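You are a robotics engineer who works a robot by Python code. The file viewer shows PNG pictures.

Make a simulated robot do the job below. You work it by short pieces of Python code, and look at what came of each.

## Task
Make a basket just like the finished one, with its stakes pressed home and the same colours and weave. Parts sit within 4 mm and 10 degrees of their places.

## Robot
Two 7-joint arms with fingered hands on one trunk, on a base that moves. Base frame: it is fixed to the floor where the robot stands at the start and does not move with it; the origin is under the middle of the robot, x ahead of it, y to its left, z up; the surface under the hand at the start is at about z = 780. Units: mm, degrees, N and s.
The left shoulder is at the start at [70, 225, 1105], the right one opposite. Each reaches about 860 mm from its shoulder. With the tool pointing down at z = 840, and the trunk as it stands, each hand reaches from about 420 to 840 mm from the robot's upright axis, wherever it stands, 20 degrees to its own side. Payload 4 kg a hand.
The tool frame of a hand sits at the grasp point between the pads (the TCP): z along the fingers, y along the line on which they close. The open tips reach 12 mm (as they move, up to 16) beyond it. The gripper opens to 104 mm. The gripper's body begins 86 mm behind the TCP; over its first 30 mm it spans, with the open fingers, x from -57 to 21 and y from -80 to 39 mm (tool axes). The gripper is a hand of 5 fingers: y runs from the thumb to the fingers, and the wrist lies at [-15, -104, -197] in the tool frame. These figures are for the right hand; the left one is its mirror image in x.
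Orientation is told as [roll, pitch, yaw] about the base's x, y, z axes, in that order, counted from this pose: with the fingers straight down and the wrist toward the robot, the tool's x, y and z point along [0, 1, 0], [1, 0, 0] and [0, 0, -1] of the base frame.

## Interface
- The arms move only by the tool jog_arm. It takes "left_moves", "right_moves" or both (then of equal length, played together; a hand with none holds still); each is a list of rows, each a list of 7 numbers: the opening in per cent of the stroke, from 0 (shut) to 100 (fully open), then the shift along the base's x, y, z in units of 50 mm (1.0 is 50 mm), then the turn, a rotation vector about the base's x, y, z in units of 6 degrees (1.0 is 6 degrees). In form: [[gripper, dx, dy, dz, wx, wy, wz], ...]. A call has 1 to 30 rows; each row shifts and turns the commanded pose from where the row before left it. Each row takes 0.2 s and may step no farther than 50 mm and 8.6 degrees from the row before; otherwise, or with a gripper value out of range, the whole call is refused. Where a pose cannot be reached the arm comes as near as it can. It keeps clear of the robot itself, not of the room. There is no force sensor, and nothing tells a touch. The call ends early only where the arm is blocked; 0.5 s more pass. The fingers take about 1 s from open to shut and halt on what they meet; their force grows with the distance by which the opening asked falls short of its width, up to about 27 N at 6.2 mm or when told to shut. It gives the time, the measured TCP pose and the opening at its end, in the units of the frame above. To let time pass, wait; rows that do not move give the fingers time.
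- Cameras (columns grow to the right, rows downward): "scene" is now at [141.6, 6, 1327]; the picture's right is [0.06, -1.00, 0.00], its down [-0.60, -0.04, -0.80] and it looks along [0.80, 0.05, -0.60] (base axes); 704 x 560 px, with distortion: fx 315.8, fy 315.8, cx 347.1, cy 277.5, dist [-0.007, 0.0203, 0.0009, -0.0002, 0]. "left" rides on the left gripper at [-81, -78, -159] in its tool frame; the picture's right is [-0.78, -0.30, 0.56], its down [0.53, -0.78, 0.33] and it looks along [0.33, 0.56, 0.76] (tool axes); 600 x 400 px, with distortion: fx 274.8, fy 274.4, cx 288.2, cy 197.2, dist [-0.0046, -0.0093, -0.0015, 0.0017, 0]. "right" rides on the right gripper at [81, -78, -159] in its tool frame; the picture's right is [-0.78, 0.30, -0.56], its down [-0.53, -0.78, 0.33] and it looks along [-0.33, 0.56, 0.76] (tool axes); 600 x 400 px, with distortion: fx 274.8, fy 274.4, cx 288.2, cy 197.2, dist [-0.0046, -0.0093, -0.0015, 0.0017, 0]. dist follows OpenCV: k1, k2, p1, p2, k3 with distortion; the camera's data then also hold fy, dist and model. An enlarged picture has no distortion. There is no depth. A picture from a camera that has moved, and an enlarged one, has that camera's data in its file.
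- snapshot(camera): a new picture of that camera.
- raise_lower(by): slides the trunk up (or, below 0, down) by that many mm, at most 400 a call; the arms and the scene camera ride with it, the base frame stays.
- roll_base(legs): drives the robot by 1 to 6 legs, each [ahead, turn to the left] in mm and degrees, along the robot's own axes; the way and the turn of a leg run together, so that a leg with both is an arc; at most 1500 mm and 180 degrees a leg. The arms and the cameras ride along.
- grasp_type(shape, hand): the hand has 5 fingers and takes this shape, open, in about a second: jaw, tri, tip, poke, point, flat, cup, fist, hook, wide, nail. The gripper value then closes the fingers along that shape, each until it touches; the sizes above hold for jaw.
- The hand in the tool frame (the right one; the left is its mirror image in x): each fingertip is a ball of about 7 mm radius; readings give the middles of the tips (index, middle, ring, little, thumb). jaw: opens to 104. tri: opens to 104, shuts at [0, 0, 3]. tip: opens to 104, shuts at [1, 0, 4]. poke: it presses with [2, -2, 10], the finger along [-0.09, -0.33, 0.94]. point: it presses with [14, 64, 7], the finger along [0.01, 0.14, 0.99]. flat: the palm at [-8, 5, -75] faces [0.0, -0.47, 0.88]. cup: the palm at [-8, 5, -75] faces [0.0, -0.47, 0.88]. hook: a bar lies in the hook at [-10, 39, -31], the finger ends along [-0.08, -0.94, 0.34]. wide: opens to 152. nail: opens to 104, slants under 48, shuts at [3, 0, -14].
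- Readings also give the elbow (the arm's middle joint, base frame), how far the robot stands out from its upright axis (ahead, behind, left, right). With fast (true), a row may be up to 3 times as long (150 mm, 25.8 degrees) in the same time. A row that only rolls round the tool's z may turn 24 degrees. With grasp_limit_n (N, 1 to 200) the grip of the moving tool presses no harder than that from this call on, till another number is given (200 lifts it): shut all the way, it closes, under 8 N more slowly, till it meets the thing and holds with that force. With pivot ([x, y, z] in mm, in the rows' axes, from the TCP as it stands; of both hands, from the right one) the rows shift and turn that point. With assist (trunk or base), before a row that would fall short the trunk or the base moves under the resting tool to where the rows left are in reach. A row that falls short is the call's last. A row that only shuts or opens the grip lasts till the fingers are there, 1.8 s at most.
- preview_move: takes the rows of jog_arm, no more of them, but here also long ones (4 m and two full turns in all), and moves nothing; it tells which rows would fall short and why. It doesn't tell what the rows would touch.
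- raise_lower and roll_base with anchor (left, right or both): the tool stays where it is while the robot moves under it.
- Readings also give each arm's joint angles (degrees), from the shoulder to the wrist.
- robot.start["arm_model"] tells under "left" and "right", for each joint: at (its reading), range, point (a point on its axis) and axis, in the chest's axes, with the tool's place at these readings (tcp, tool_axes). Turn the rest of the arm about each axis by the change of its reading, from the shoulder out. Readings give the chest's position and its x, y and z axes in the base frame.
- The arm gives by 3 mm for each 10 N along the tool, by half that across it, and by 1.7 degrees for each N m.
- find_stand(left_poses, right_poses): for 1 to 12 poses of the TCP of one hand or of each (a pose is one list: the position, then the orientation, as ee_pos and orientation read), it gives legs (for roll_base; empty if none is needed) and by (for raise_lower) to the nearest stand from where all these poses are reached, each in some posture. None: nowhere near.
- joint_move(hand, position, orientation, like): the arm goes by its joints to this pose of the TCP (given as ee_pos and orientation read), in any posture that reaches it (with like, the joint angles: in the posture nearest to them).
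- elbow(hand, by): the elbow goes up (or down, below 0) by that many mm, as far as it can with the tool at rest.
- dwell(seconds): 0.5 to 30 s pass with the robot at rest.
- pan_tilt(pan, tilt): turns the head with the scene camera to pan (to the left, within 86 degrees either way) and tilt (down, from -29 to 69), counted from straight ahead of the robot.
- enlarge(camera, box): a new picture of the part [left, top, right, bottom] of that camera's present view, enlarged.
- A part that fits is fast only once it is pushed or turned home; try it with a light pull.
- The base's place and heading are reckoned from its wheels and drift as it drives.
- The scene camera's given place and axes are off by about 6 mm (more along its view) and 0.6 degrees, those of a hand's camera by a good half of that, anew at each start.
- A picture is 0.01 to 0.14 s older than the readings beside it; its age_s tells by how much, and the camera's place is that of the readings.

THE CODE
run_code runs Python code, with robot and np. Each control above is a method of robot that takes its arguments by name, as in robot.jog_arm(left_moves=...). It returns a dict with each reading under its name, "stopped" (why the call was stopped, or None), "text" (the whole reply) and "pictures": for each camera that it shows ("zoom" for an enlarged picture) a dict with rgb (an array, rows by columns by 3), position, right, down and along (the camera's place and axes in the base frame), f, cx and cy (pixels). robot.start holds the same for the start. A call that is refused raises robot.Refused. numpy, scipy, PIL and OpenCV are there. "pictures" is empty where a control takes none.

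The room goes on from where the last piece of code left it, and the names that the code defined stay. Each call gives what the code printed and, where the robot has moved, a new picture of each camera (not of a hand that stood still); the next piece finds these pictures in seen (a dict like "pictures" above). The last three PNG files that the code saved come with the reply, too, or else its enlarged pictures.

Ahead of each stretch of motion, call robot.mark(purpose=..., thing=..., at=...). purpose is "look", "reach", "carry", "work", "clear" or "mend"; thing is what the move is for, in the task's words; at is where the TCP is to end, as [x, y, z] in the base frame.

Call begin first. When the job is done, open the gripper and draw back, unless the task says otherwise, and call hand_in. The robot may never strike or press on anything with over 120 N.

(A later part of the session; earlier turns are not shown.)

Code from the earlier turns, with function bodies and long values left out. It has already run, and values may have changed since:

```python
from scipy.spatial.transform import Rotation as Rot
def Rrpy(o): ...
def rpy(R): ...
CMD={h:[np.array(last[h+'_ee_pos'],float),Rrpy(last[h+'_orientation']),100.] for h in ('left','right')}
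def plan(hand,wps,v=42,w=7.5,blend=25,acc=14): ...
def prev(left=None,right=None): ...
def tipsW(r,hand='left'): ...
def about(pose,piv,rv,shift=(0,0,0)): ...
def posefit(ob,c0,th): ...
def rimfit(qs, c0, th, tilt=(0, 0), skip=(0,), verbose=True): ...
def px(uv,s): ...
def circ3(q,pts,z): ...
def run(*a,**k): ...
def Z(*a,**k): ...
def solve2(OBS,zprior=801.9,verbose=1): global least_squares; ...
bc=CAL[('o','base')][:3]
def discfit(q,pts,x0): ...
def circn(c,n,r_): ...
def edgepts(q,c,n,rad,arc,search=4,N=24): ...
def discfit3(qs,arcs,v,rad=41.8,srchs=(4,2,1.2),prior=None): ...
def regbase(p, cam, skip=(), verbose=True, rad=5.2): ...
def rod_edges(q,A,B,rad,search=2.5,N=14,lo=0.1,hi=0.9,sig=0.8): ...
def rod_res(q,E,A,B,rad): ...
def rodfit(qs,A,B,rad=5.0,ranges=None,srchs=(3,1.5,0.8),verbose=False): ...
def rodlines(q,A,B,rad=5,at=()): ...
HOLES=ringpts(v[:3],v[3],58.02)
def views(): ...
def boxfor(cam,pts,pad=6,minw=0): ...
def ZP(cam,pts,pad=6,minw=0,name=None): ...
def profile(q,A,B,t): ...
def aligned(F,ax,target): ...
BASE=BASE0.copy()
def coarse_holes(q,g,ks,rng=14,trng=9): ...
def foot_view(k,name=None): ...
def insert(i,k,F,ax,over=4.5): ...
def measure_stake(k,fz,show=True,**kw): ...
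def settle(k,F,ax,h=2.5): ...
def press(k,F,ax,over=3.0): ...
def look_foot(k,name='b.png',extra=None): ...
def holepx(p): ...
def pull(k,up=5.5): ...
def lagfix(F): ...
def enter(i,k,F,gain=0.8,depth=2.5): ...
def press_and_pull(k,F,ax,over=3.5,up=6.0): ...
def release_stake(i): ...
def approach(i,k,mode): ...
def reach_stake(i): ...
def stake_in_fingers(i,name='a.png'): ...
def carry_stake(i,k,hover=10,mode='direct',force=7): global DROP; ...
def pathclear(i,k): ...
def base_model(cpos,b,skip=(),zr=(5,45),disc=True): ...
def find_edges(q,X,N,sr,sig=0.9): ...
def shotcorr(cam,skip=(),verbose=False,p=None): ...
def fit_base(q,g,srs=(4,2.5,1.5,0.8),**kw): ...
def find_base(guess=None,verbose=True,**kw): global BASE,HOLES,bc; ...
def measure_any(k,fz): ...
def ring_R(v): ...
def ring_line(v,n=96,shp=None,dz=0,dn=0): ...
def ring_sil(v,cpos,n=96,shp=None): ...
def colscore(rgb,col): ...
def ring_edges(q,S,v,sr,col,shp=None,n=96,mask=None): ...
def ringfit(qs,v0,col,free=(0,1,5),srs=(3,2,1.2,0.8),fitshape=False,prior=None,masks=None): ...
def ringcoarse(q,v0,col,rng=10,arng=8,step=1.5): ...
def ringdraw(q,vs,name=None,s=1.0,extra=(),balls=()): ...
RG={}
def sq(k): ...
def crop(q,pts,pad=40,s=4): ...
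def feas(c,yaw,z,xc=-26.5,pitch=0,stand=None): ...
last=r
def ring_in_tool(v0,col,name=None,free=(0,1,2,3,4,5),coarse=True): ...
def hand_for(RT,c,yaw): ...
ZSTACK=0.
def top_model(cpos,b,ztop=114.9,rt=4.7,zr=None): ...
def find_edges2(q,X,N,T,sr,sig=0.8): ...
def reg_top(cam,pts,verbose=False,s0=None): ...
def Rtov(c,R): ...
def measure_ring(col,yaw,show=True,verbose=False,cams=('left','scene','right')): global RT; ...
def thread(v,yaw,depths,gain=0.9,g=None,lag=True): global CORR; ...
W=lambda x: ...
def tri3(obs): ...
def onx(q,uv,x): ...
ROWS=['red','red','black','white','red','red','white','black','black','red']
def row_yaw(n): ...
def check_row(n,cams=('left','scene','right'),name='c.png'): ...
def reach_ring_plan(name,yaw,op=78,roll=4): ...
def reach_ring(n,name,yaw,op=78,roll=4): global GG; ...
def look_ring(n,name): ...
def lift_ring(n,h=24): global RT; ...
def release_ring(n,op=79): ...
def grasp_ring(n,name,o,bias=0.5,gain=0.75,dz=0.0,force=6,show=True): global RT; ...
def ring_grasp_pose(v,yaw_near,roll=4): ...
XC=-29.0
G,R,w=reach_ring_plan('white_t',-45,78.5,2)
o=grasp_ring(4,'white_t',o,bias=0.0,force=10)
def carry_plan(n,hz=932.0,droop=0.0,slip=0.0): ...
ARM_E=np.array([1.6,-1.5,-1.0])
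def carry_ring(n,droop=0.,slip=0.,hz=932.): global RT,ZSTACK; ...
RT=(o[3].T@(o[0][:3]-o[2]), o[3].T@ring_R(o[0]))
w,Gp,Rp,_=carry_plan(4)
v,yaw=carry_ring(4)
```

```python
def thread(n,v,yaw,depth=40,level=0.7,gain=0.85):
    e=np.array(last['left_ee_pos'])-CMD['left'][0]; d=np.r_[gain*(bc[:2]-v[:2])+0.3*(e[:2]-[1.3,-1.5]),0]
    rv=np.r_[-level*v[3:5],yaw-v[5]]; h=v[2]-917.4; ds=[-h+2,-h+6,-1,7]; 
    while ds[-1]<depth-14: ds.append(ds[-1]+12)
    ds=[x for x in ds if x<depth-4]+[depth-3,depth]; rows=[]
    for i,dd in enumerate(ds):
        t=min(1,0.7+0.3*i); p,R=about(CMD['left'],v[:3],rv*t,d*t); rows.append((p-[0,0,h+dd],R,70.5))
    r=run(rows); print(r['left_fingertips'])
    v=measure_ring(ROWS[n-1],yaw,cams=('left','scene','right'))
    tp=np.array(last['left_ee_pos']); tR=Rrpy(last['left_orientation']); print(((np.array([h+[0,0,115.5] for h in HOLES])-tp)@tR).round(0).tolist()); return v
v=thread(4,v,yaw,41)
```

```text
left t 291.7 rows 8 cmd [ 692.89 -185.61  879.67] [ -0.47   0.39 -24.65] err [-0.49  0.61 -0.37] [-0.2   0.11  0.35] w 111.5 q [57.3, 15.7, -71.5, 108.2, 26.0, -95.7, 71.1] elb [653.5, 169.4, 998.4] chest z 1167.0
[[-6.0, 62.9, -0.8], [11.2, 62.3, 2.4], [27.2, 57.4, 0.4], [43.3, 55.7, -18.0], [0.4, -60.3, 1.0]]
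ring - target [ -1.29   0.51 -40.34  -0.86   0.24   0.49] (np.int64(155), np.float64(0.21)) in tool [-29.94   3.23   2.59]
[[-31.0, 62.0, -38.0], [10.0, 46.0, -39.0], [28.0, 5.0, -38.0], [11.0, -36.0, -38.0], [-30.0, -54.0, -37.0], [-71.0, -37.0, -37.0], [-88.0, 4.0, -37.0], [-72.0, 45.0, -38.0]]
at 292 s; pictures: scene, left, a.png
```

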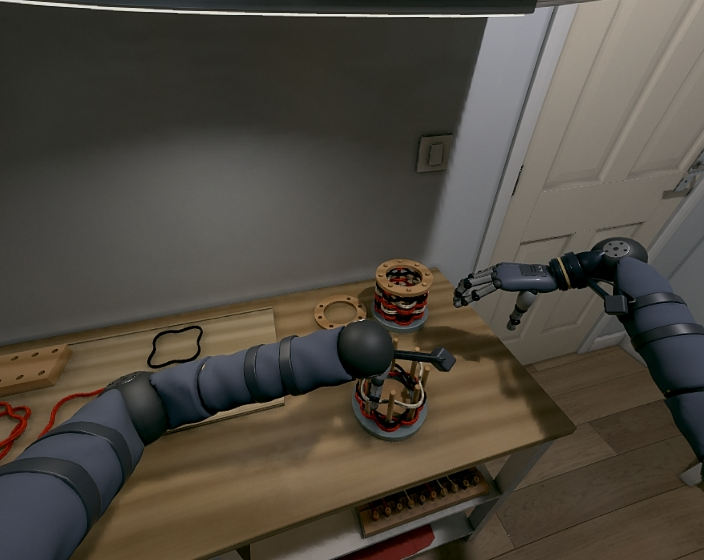

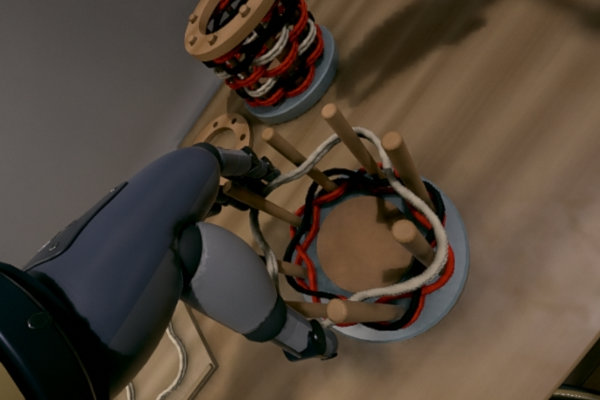

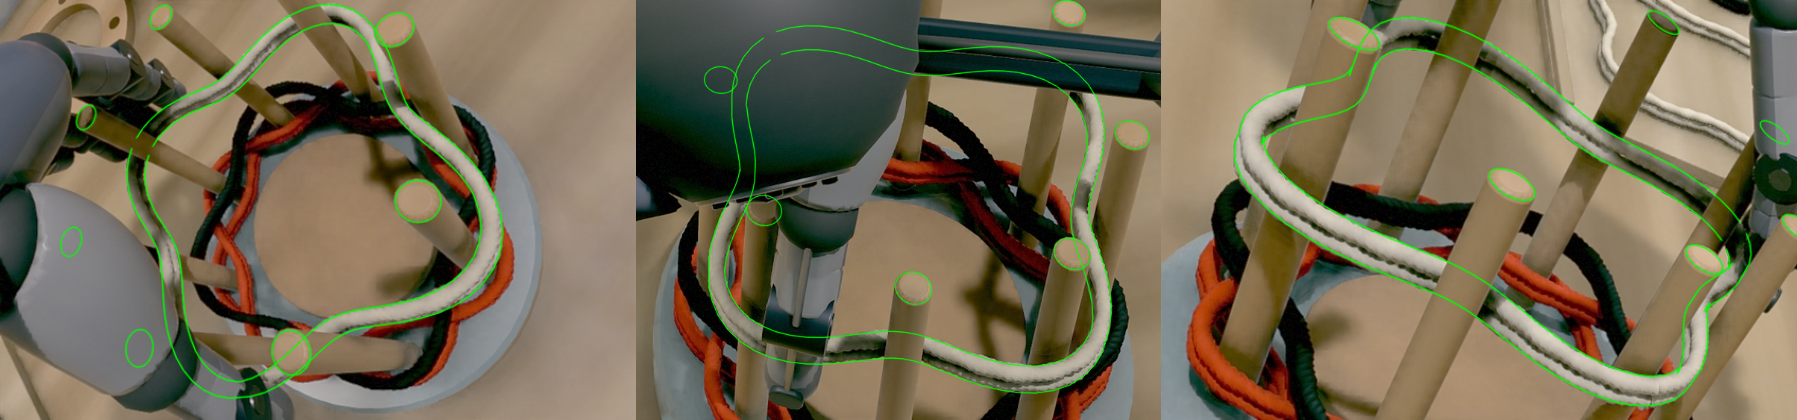

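```python
v=release_ring(4)
XC=-27.0
for nm,y in (('red1_b',0),('red1_b',-90),('red2_t',45),('red2_t',-45)):
    G,R,w=reach_ring_plan(nm,y,77.5,7); print(nm,y); prev(w+[(G,R,77.5)])
```

```text
left t 292.8 rows 1 cmd [ 692.89 -185.61  879.67] [ -0.47   0.39 -24.65] err [-0.19  0.31 -0.27] [-0.29  0.15  0.35] w 119.2 q [57.3, 15.6, -71.5, 108.1, 26.0, -95.6, 71.0] elb [653.5, 169.4, 998.4] chest z 1167.0
row 4 off [ 0.45  0.6  -0.22 -0.07  0.08  1.73] (np.int64(204), np.float64(0.2))
red1_b 0
22 rows; every row is in reach
left fingertips at the last pose, as now bent (base frame): [[886.0, 400.0, 797.0], [887.0, 417.0, 798.0], [888.0, 433.0, 803.0], [884.0, 447.0, 825.0], [754.0, 405.0, 798.0]]
red1_b -90
22 rows; every row is in reach
left fingertips at the last pose, as now bent (base frame): [[841.0, 312.0, 797.0], [858.0, 311.0, 798.0], [875.0, 310.0, 803.0], [888.0, 314.0, 825.0], [847.0, 444.0, 798.0]]
red2_t 45
25 rows; every row is in reach
left fingertips at the last pose, as now bent (base frame): [[853.0, 592.0, 804.0], [841.0, 605.0, 805.0], [830.0, 617.0, 810.0], [818.0, 624.0, 832.0], [755.0, 503.0, 805.0]]
red2_t -45
25 rows; every row is in reach
left fingertips at the last pose, as now bent (base frame): [[882.0, 498.0, 804.0], [895.0, 510.0, 805.0], [907.0, 521.0, 810.0], [914.0, 533.0, 832.0], [793.0, 595.0, 805.0]]
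at 293 s; pictures: scene, left, c.png
```

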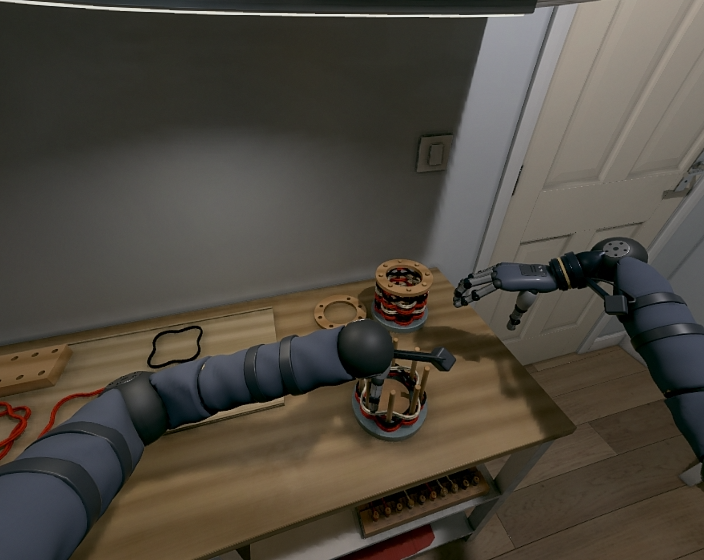

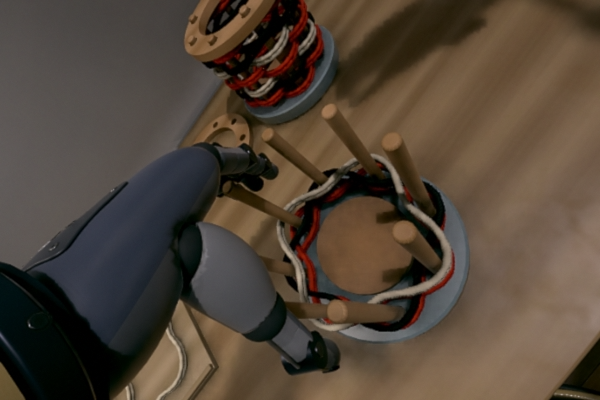

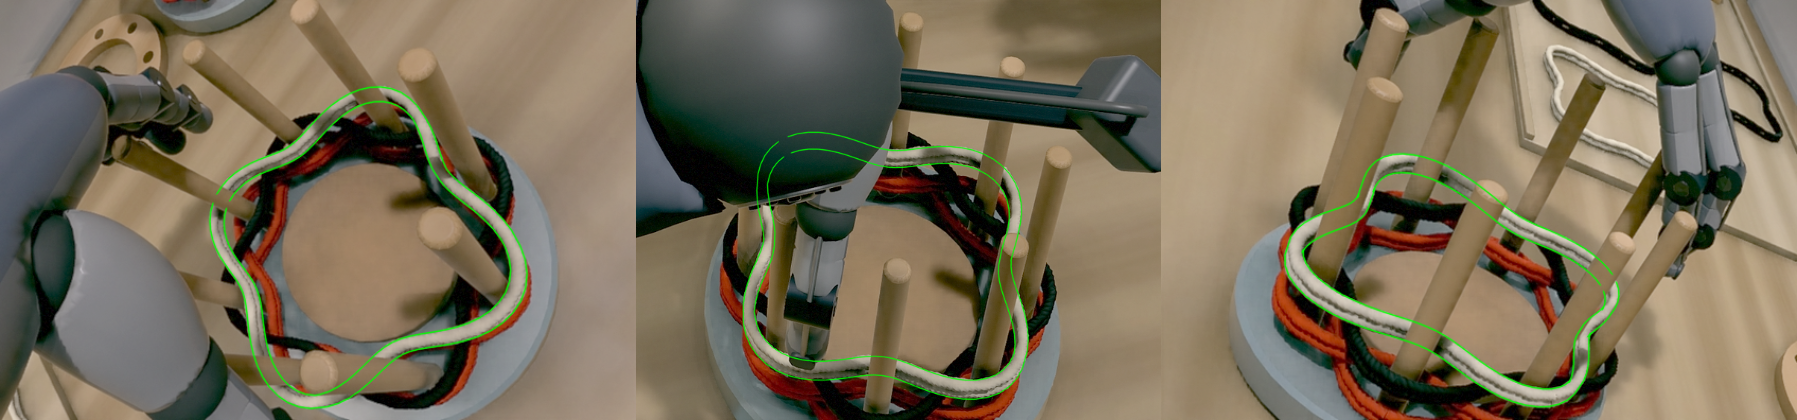

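```python
o=reach_ring(5,'red1_b',-90,78,7)
```

```text
left t 297.4 rows 21 cmd [845.99 379.46 815.5 ] [  7.    0.  -90.1] err [ 1.51 -1.66 -3.2 ] [0.2 0.3 0.3] w 119.6 q [38.2, 75.2, -50.7, 61.0, 124.3, -71.5, -102.9] elb [539.9, 468.3, 1097.2] chest z 1166.7
[[-5.9, 64.8, -0.3], [10.8, 67.2, -0.6], [28.0, 67.7, -4.0], [43.9, 64.6, -24.2], [-0.1, -66.8, -3.7]]
base [ 684.33 -214.35  -24.89] inliers (np.int64(62), 96, np.float64(0.105)) moved [  3.63 -21.85 -11.74]
world [820.7  379.2  793.     0.     0.    44.83] (np.int64(140), np.float64(0.24)) tool [-30.06  -0.38  17.54]
world [820.44 379.51 794.1    0.03  -0.1   44.8 ] (np.int64(166), np.float64(0.17)) tool [-30.2   -0.69  16.42]
tcp [848.53 378.8  813.91] [  6.67   0.2  -89.89]
TCP z by camera 813.9 by ring 812.8 reading 812.3
at 297 s; pictures: scene, left, b.png
```

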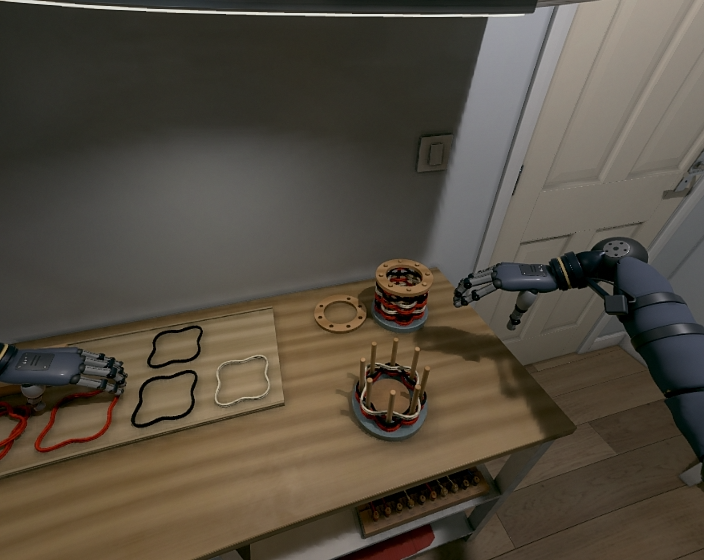

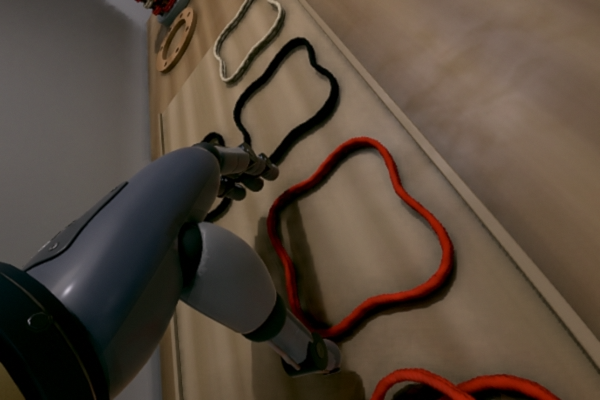

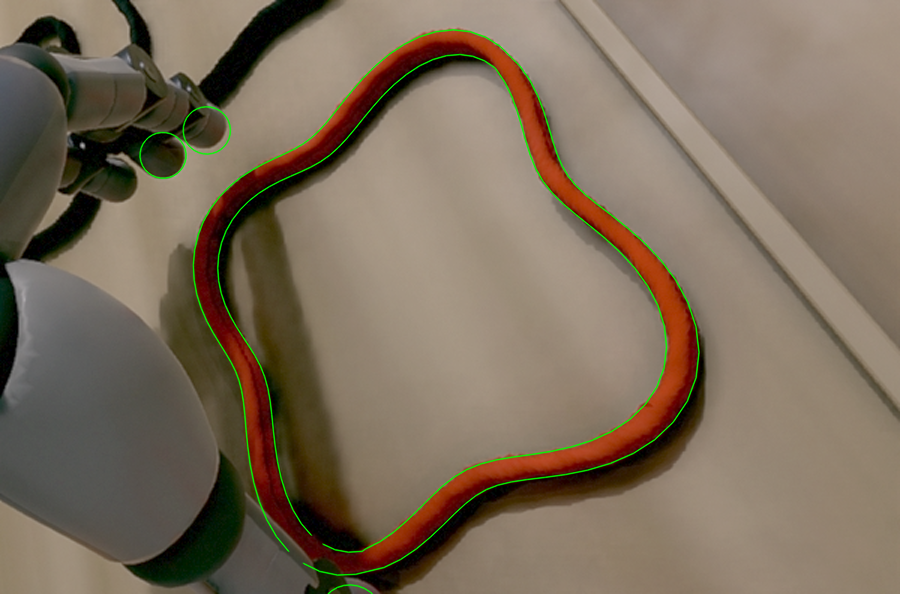

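```python
GG[2]=796.8
o=grasp_ring(5,'red1_b',o,bias=0.5,force=7,dz=-1.0)
```

```text
shift [-0.72  0.76]
left t 298.6 rows 4 cmd [845.28 380.21 797.8 ] [  7.    0.  -90.1] err [ 2.02 -1.91 -0.9 ] [0.2 0.3 0.3] w 119.6 q [37.0, 73.8, -50.7, 59.0, 124.4, -70.7, -104.7] elb [541.0, 463.1, 1089.7] chest z 1166.7
[[-5.9, 64.8, -0.3], [10.8, 67.2, -0.6], [28.0, 67.7, -4.0], [43.9, 64.6, -24.2], [-0.1, -66.8, -3.7]]
left t 299.3 rows 1 cmd [845.28 380.21 796.8 ] [  7.    0.  -90.1] err [ 1.82 -0.81  1.1 ] [0.1 0.2 0.3] w 107.8 q [37.0, 73.7, -50.6, 58.9, 124.5, -70.8, -104.8] elb [541.0, 463.1, 1089.7] chest z 1166.8
[[-6.7, 62.3, 0.6], [11.5, 63.0, 2.8], [27.0, 61.2, -1.2], [43.5, 58.5, -20.1], [-0.4, -62.8, 0.7]]
[796.4  796.37 802.18 822.91 797.27]
world [820.99 379.03 793.     0.     0.    45.13] (np.int64(119), np.float64(0.21)) tool [-27.63   0.32   1.67]
world [820.84 379.18 793.66  -0.28  -0.2   44.95] (np.int64(141), np.float64(0.15)) tool [-27.71   0.17   1.  ]
tcp [848.24 379.42 797.91] [  6.75   0.16 -89.82]
at 299 s; pictures: scene, left, b.png, c.png
```

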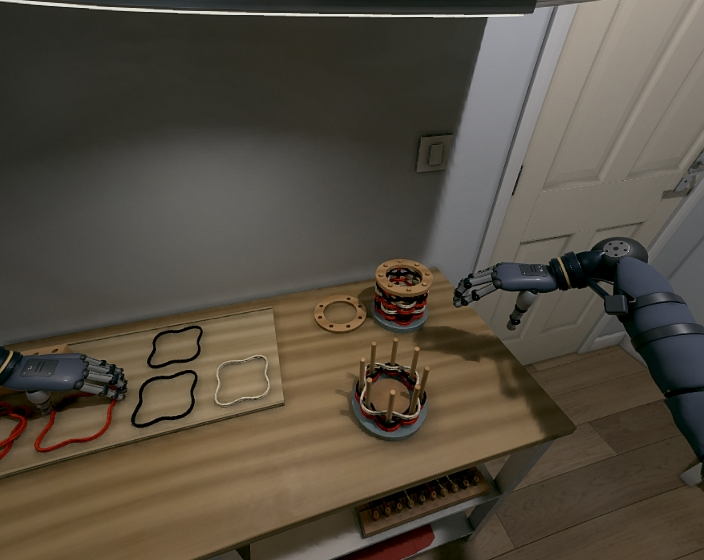

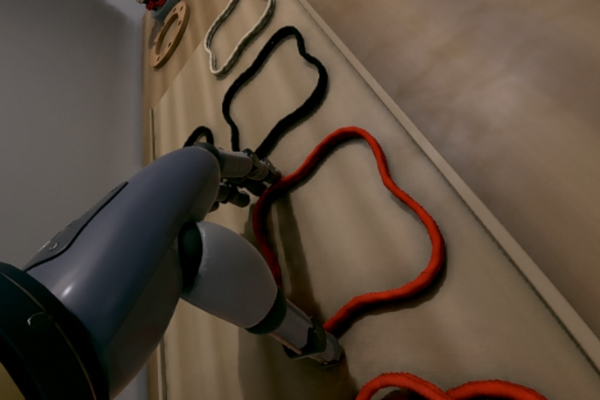

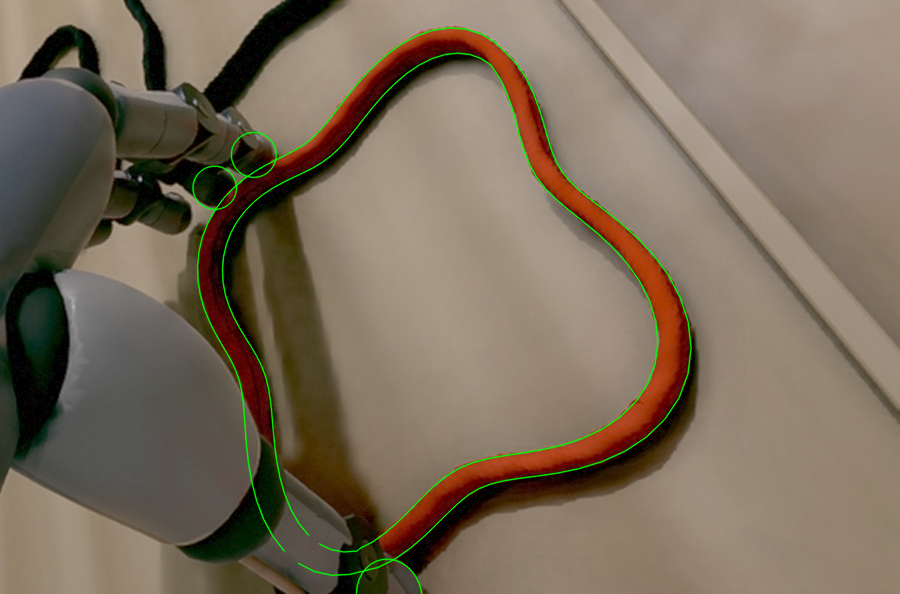

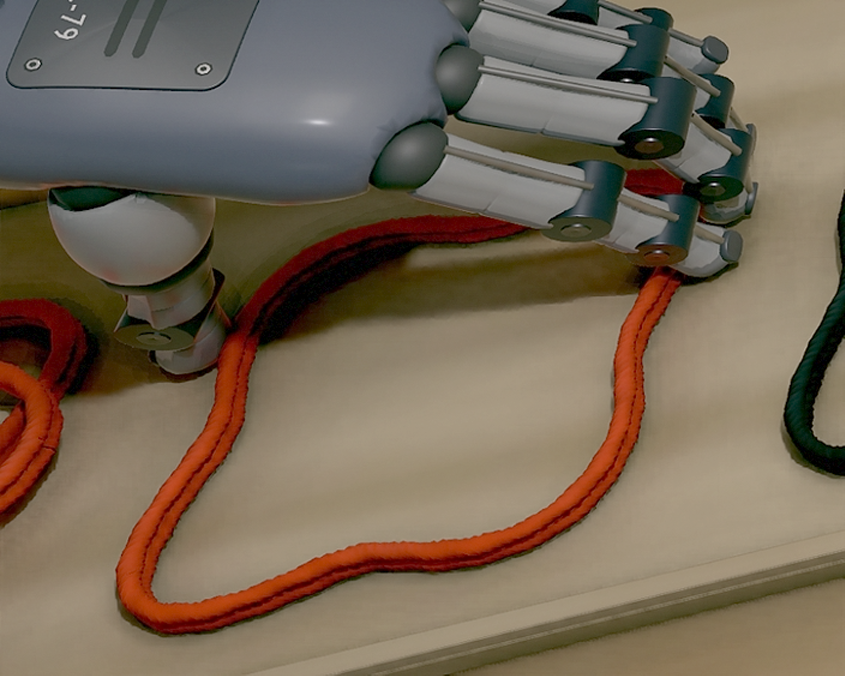

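```python
RT=(o[3].T@((o[0][:3]+o[1][:3])/2-o[2]), o[3].T@ring_R(o[0]))
w,Gp,Rp,_=carry_plan(5,933,5.5,1.5); print(Gp,rpy(Rp),len(w))
v,yaw=carry_ring(5,5.5,1.5,933)
```

```text
[ 708.27 -203.23  940.08] [  1.25   0.16 -69.84] 20
left t 303.7 rows 20 cmd [ 708.27 -203.23  940.08] [  1.25   0.16 -69.84] err [-0.57 -2.07 -0.48] [0.21 0.13 0.14] w 110.7 q [66.0, 20.9, -66.2, 102.4, 55.3, -74.6, 22.1] elb [674.9, 191.2, 1045.6] chest z 1167.0
[[-5.9, 63.3, -0.4], [11.0, 62.3, 1.6], [26.8, 56.9, -0.6], [43.1, 54.7, -18.1], [0.0, -60.1, 1.0]]
left corr [-0.6  -1.33 -0.93 -0.1   0.07 -0.04] inl 77 of 136 0.19
scene corr [-0.1   0.16 -0.11  0.   -0.02 -0.04] inl 95 of 136 0.14
[-0.67 -2.42 16.88 -0.99  1.65 -0.38] (np.int64(145), np.float64(0.18))
[-0.79 -2.12 17.2  -0.42  1.76 -0.29] (np.int64(131), np.float64(0.15))
ring - target [-0.7  -2.27 17.06 -0.57  1.72 -0.33] (np.int64(257), np.float64(0.19)) in tool [-26.6    2.3    4.57]
at 304 s; pictures: scene, left, a.png
```

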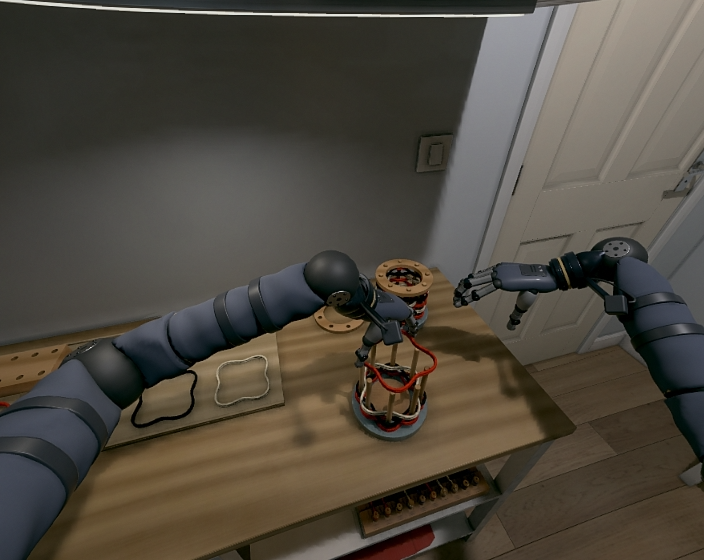

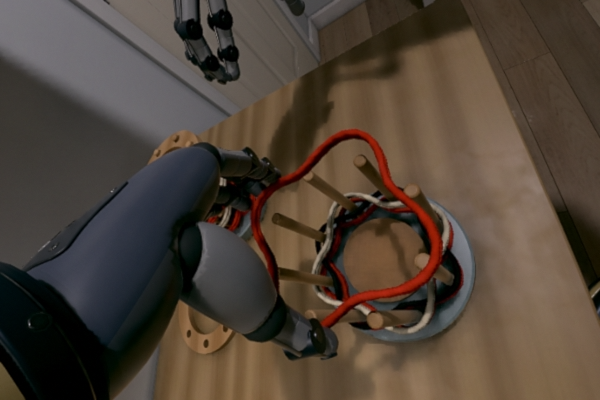

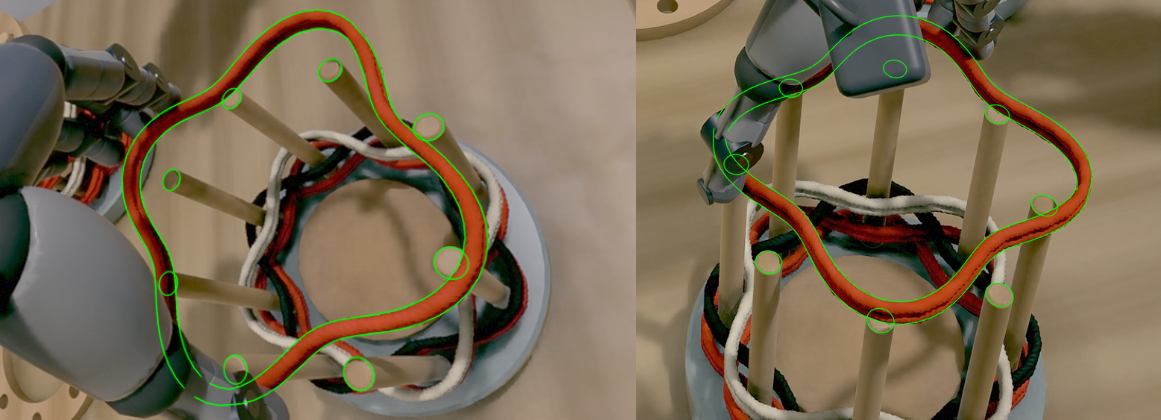

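```python
v=thread(5,v,yaw,44,level=0.2,gain=0.9)
```

```text
left t 305.8 rows 8 cmd [ 708.23 -201.23  879.19] [  1.61   0.14 -69.51] err [ 1.27 -3.27 -0.29] [-0.09  0.41  0.31] w 100.6 q [60.9, 22.0, -69.9, 100.6, 50.3, -68.1, 21.8] elb [668.4, 202.1, 1021.0] chest z 1166.4
[[-6.7, 61.5, 0.6], [10.2, 62.4, 2.2], [26.8, 56.9, -0.6], [43.1, 54.7, -18.1], [0.5, -60.6, 0.9]]
ring - target [  0.11   0.57 -41.11  -2.13   5.75   0.05] (np.int64(298), np.float64(0.22)) in tool [-26.77  -0.21   2.05]
[[14.0, 42.0, -38.0], [32.0, 1.0, -38.0], [15.0, -40.0, -38.0], [-26.0, -58.0, -39.0], [-67.0, -41.0, -40.0], [-84.0, -1.0, -40.0], [-68.0, 41.0, -40.0], [-27.0, 58.0, -39.0]]
at 306 s; pictures: scene, left, a.png
```

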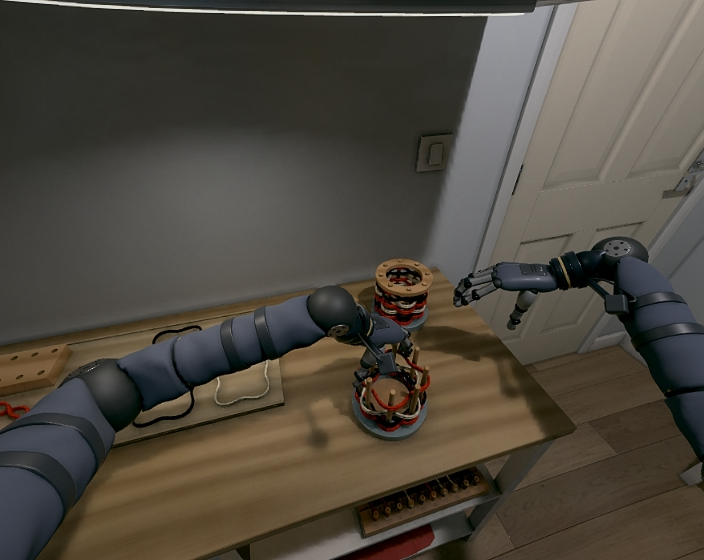

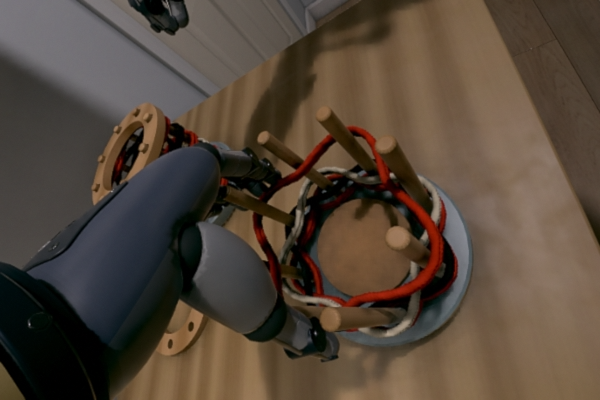

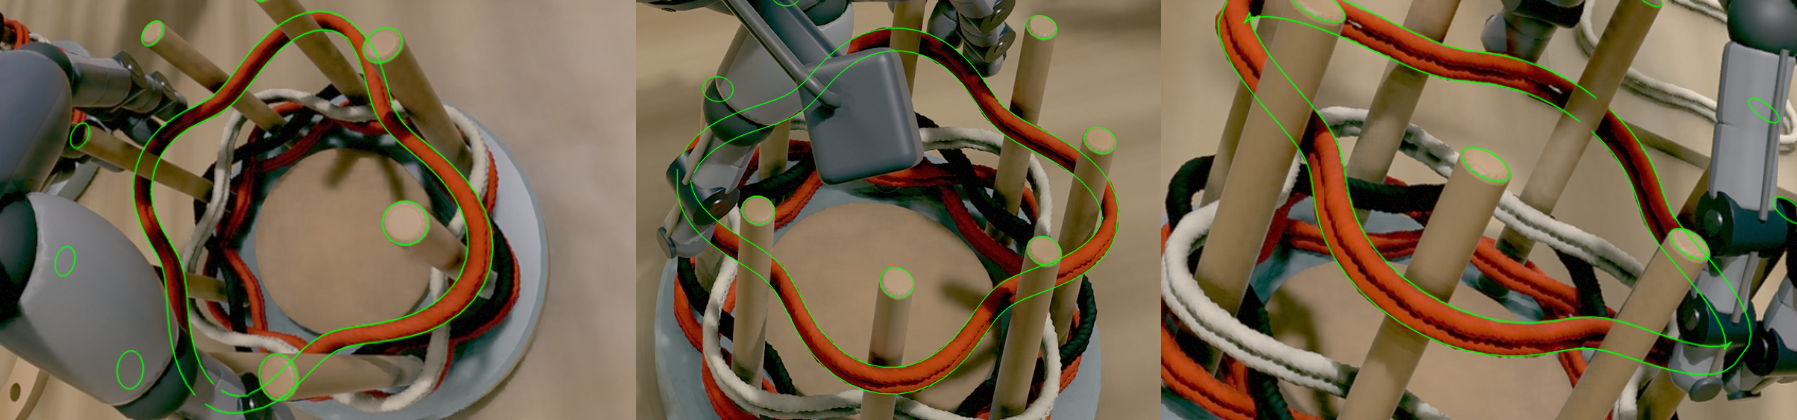

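```python
v=release_ring(5)
XC=-28.5
G,R,w=reach_ring_plan('red2_t',45,78.5,3); prev(w+[(G,R,78.5)])
```

```text
left t 307.2 rows 1 cmd [ 708.23 -201.23  879.19] [  1.61   0.14 -69.51] err [ 1.37 -3.47 -0.39] [-0.09  0.41  0.31] w 118.6 q [60.9, 21.9, -70.0, 100.5, 50.2, -68.1, 21.8] elb [668.4, 202.1, 1021.0] chest z 1166.4
row 5 off [ 0.71 -0.32 -0.46  0.13  0.27  1.11] (np.int64(296), np.float64(0.26))
28 rows; every row is in reach
left fingertips at the last pose, as now bent (base frame): [[852.0, 593.0, 804.0], [840.0, 605.0, 804.0], [829.0, 616.0, 808.0], [817.0, 625.0, 830.0], [753.0, 501.0, 806.0]]
at 307 s; pictures: scene, left, c.png
```

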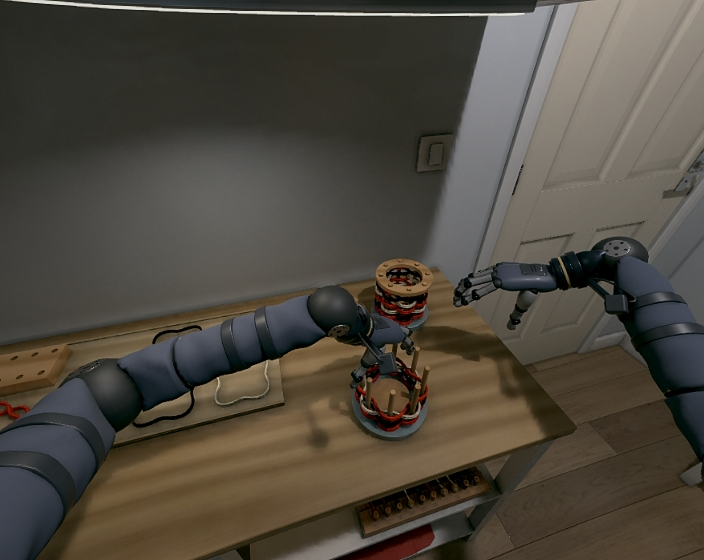

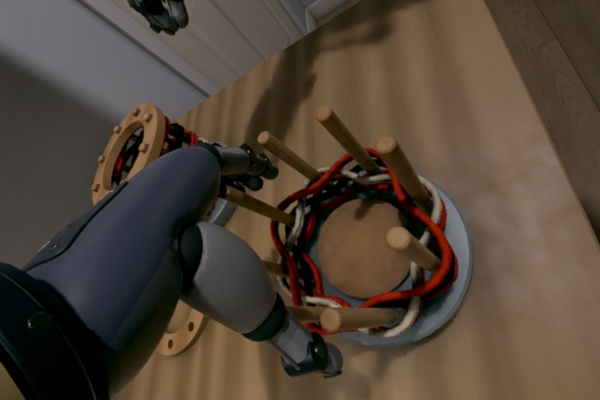

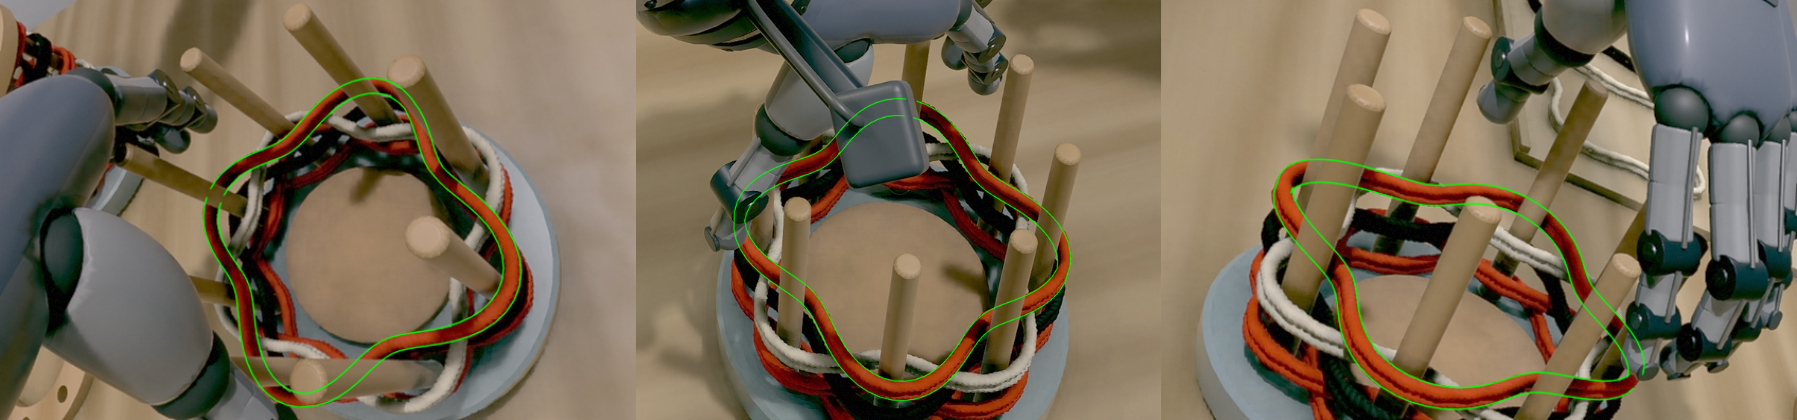

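```python
o=reach_ring(6,'red2_t',45,78.5,3)
```

```text
left t 313.0 rows 27 cmd [799.19 551.8  822.8 ] [ 3.   -0.   44.87] err [ 2.01 -2.5  -0.7 ] [-0.35 -0.07  0.53] w 119.2 q [36.5, 97.9, -71.2, 90.5, 50.7, -45.5, 85.9] elb [466.3, 510.1, 1193.9] chest z 1167.8
[[-6.4, 66.2, -1.9], [11.1, 66.8, 0.5], [27.4, 66.7, -4.4], [43.2, 64.3, -25.7], [-0.2, -67.6, -2.8]]
base [ 684.38 -214.35  -24.91] inliers (np.int64(57), 96, np.float64(0.118)) moved [  3.68 -21.85 -11.76]
world [819.79 529.58 803.     0.     0.    -0.1 ] (np.int64(140), np.float64(0.16)) tool [-26.26  -0.94  17.49]
world [819.79 529.7  802.68   0.    -0.27  -0.14] (np.int64(145), np.float64(0.17)) tool [-26.2   -0.86  17.82]
tcp [802.38 548.15 821.67] [ 2.63  0.3  45.5 ]
TCP z by camera 821.7 by ring 822.0 reading 822.1
at 313 s; pictures: scene, left, b.png
```

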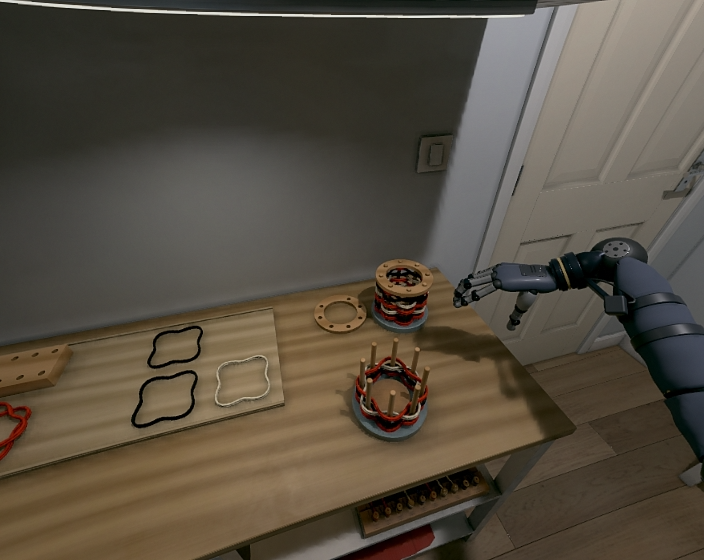

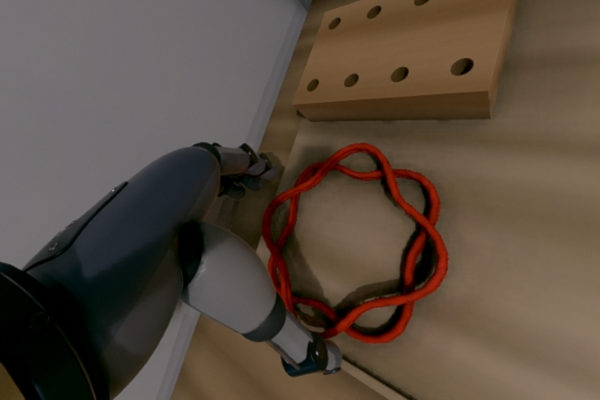

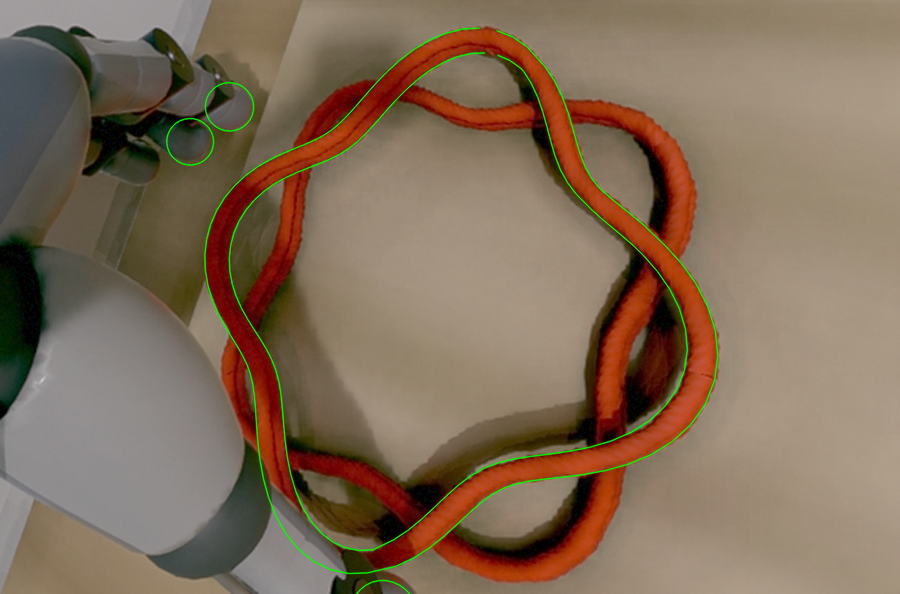

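```python
RG['red2_t'][:2]=[819.8,530.2]; RG['red2_b'][:2]=[819.8,530.2]
o=grasp_ring(6,'red2_t',o,bias=0.0,force=10,show=False)
```

```text
shift [-2.02  1.26]
left t 314.0 rows 4 cmd [797.17 553.06 804.22] [ 3.   -0.   44.87] err [ 2.63 -2.66 -1.62] [-0.35 -0.07  0.63] w 119.2 q [35.4, 96.2, -72.7, 88.9, 48.5, -43.6, 88.4] elb [475.4, 504.6, 1185.1] chest z 1167.8
[[-6.4, 66.2, -1.9], [11.1, 66.8, 0.5], [27.4, 66.7, -4.4], [43.2, 64.3, -25.7], [-0.2, -67.6, -2.8]]
left t 315.1 rows 1 cmd [797.17 553.06 804.22] [ 3.   -0.   44.87] err [ 2.53 -2.96 -1.42] [-0.49 -0.07  0.53] w 111.5 q [35.4, 96.2, -72.6, 88.9, 48.6, -43.6, 88.3] elb [475.4, 504.6, 1185.1] chest z 1167.9
[[-6.5, 63.4, 0.3], [11.1, 61.2, 2.3], [26.1, 58.3, 1.2], [42.6, 57.1, -19.2], [-0.2, -60.5, 0.4]]
[801.87 800.69 802.48 823.61 802.71]
world [821.46 532.35 803.     0.     0.    -0.36] (np.int64(72), np.float64(0.24)) tool [-27.29   2.81  -0.13]
world [820.6  531.18 804.82  -0.06  -0.14  -0.64] (np.int64(127), np.float64(0.15)) tool [-27.41   1.37  -1.96]
tcp [800.07 549.48 804.13] [ 2.63  0.19 45.42]
at 315 s; pictures: scene, left, b.png
```

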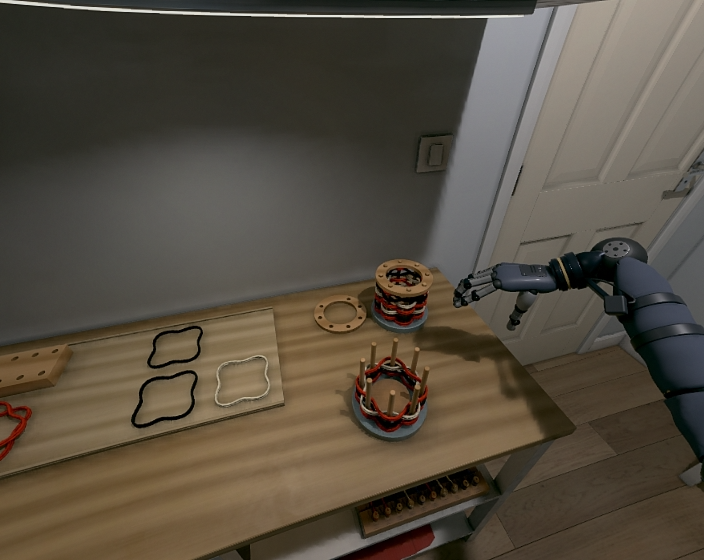

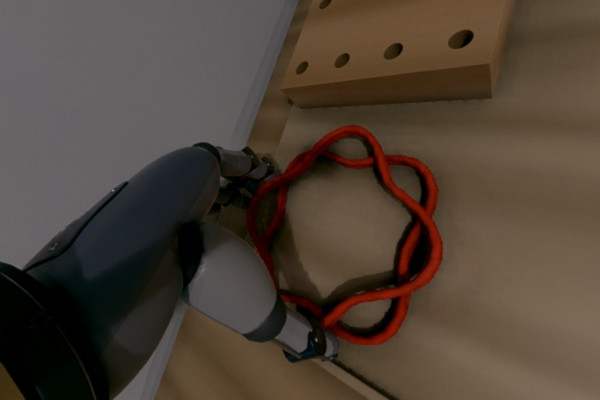

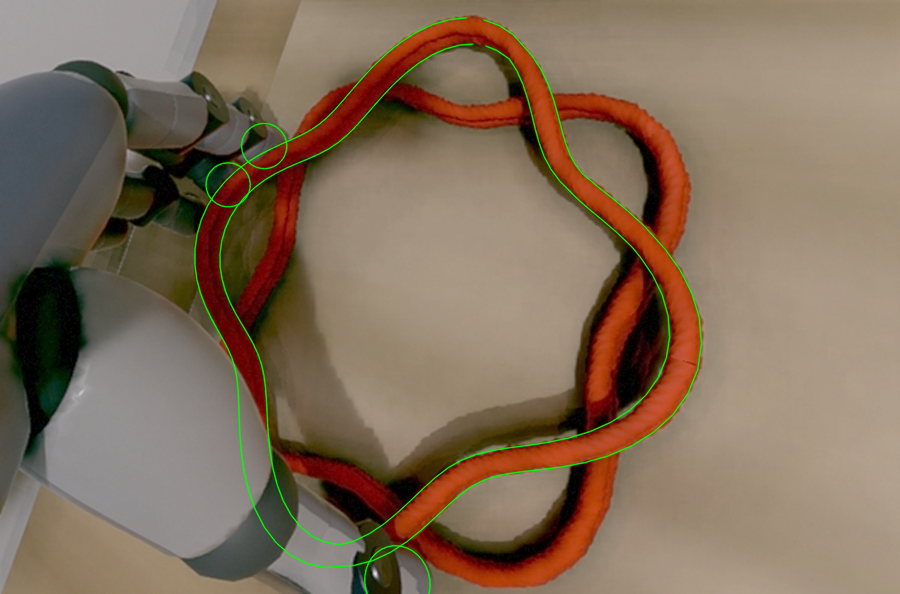

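```python
RT=(o[3].T@(o[1][:3]-o[2]), o[3].T@ring_R(o[1]))
w,Gp,Rp,_=carry_plan(6,933,2.0,0.5); print(Gp,rpy(Rp),len(w)); prev(w)
v,yaw=carry_ring(6,2.0,0.5,933)
```

```text
[ 692.64 -187.17  933.88] [  0.77   0.24 -23.85] 23
23 rows; every row is in reach
left fingertips at the last pose, as now bent (base frame): [[750.0, -220.0, 933.0], [755.0, -204.0, 931.0], [758.0, -188.0, 932.0], [764.0, -173.0, 952.0], [638.0, -165.0, 934.0]]
left t 320.2 rows 23 cmd [ 692.64 -187.17  933.88] [  0.77   0.24 -23.85] err [ 1.96 -2.13  0.02] [-0.31  0.2   0.55] w 110.2 q [65.6, 14.2, -70.9, 109.1, 33.4, -101.4, 73.2] elb [670.9, 155.2, 1040.9] chest z 1165.1
[[-6.4, 61.2, 1.6], [11.0, 61.7, 2.0], [28.0, 57.1, 1.2], [43.3, 55.8, -18.5], [-0.4, -60.6, 1.0]]
left corr [-0.65 -0.88 -0.63  0.33 -0.09 -0.04] inl 87 of 136 0.15
scene corr [-0.93  0.67 -0.11 -0.03 -0.1  -0.06] inl 92 of 136 0.15
[ 0.37  1.07 14.3   2.15 -1.3   0.53] (np.int64(124), np.float64(0.19))
[ 0.2   1.52 14.76  1.27 -0.69  0.26] (np.int64(138), np.float64(0.14))
ring - target [ 0.54  1.2  14.18  1.35 -0.86  0.27] (np.int64(248), np.float64(0.22)) in tool [-25.75   0.55   2.14]
at 320 s; pictures: scene, left, a.png
```

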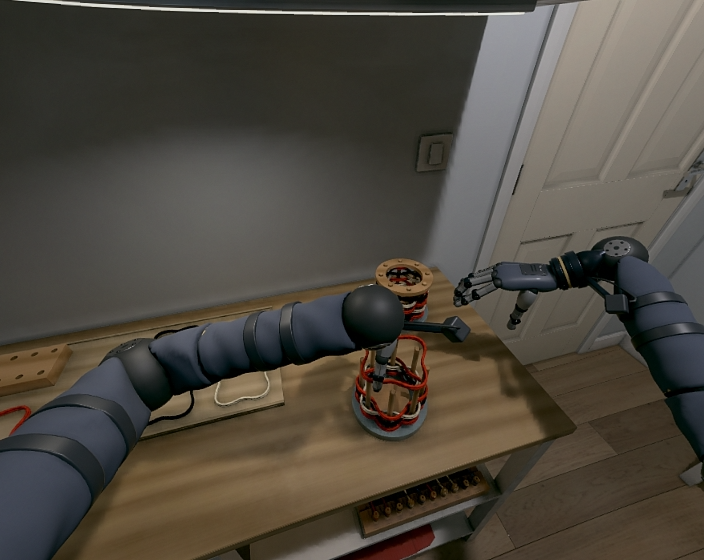

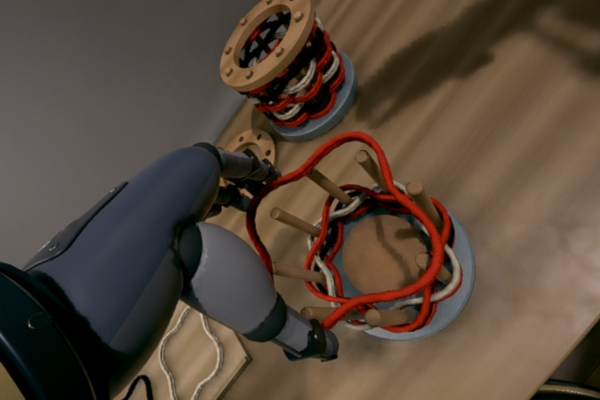

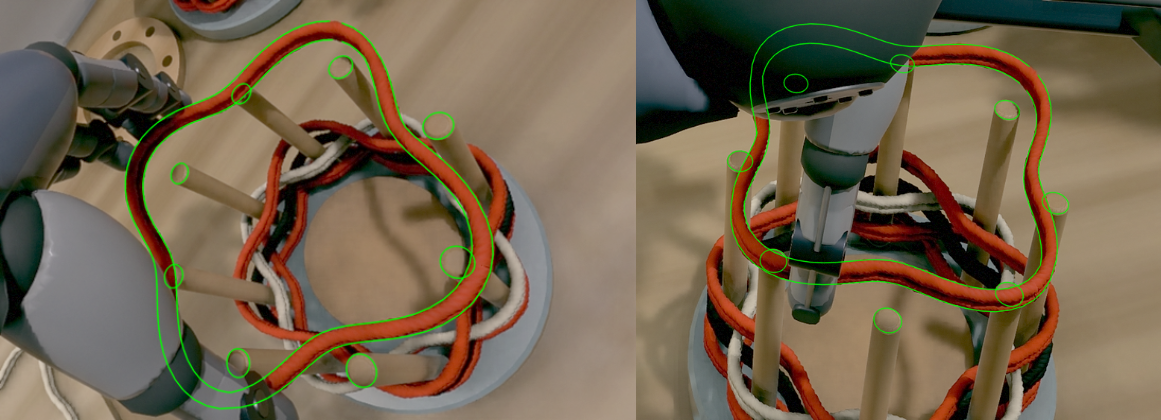

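```python
v=thread(6,v-[0.4,0,0,0,0,0],yaw,44,level=0.4,gain=0.9)
```

```text
left t 322.3 rows 8 cmd [ 692.85 -188.46  875.4 ] [  0.14   0.33 -24.12] err [ 2.15 -3.34 -0.7 ] [-0.11  0.34  0.32] w 108.5 q [60.5, 15.3, -75.3, 106.5, 28.2, -94.4, 74.1] elb [659.6, 161.3, 1012.3] chest z 1166.5
[[-6.7, 61.1, 1.0], [10.9, 61.2, 3.4], [28.0, 57.1, 1.2], [43.3, 55.8, -18.5], [-0.1, -61.0, -0.1]]
ring - target [ -0.73  -0.83 -44.12   0.44   0.47  -0.04] (np.int64(266), np.float64(0.21)) in tool [-25.97  -0.93   1.48]
[[-26.0, 57.0, -43.0], [15.0, 41.0, -43.0], [33.0, 0.0, -43.0], [17.0, -41.0, -42.0], [-24.0, -59.0, -42.0], [-65.0, -43.0, -42.0], [-83.0, -2.0, -43.0], [-67.0, 39.0, -43.0]]
at 322 s; pictures: scene, left, a.png
```

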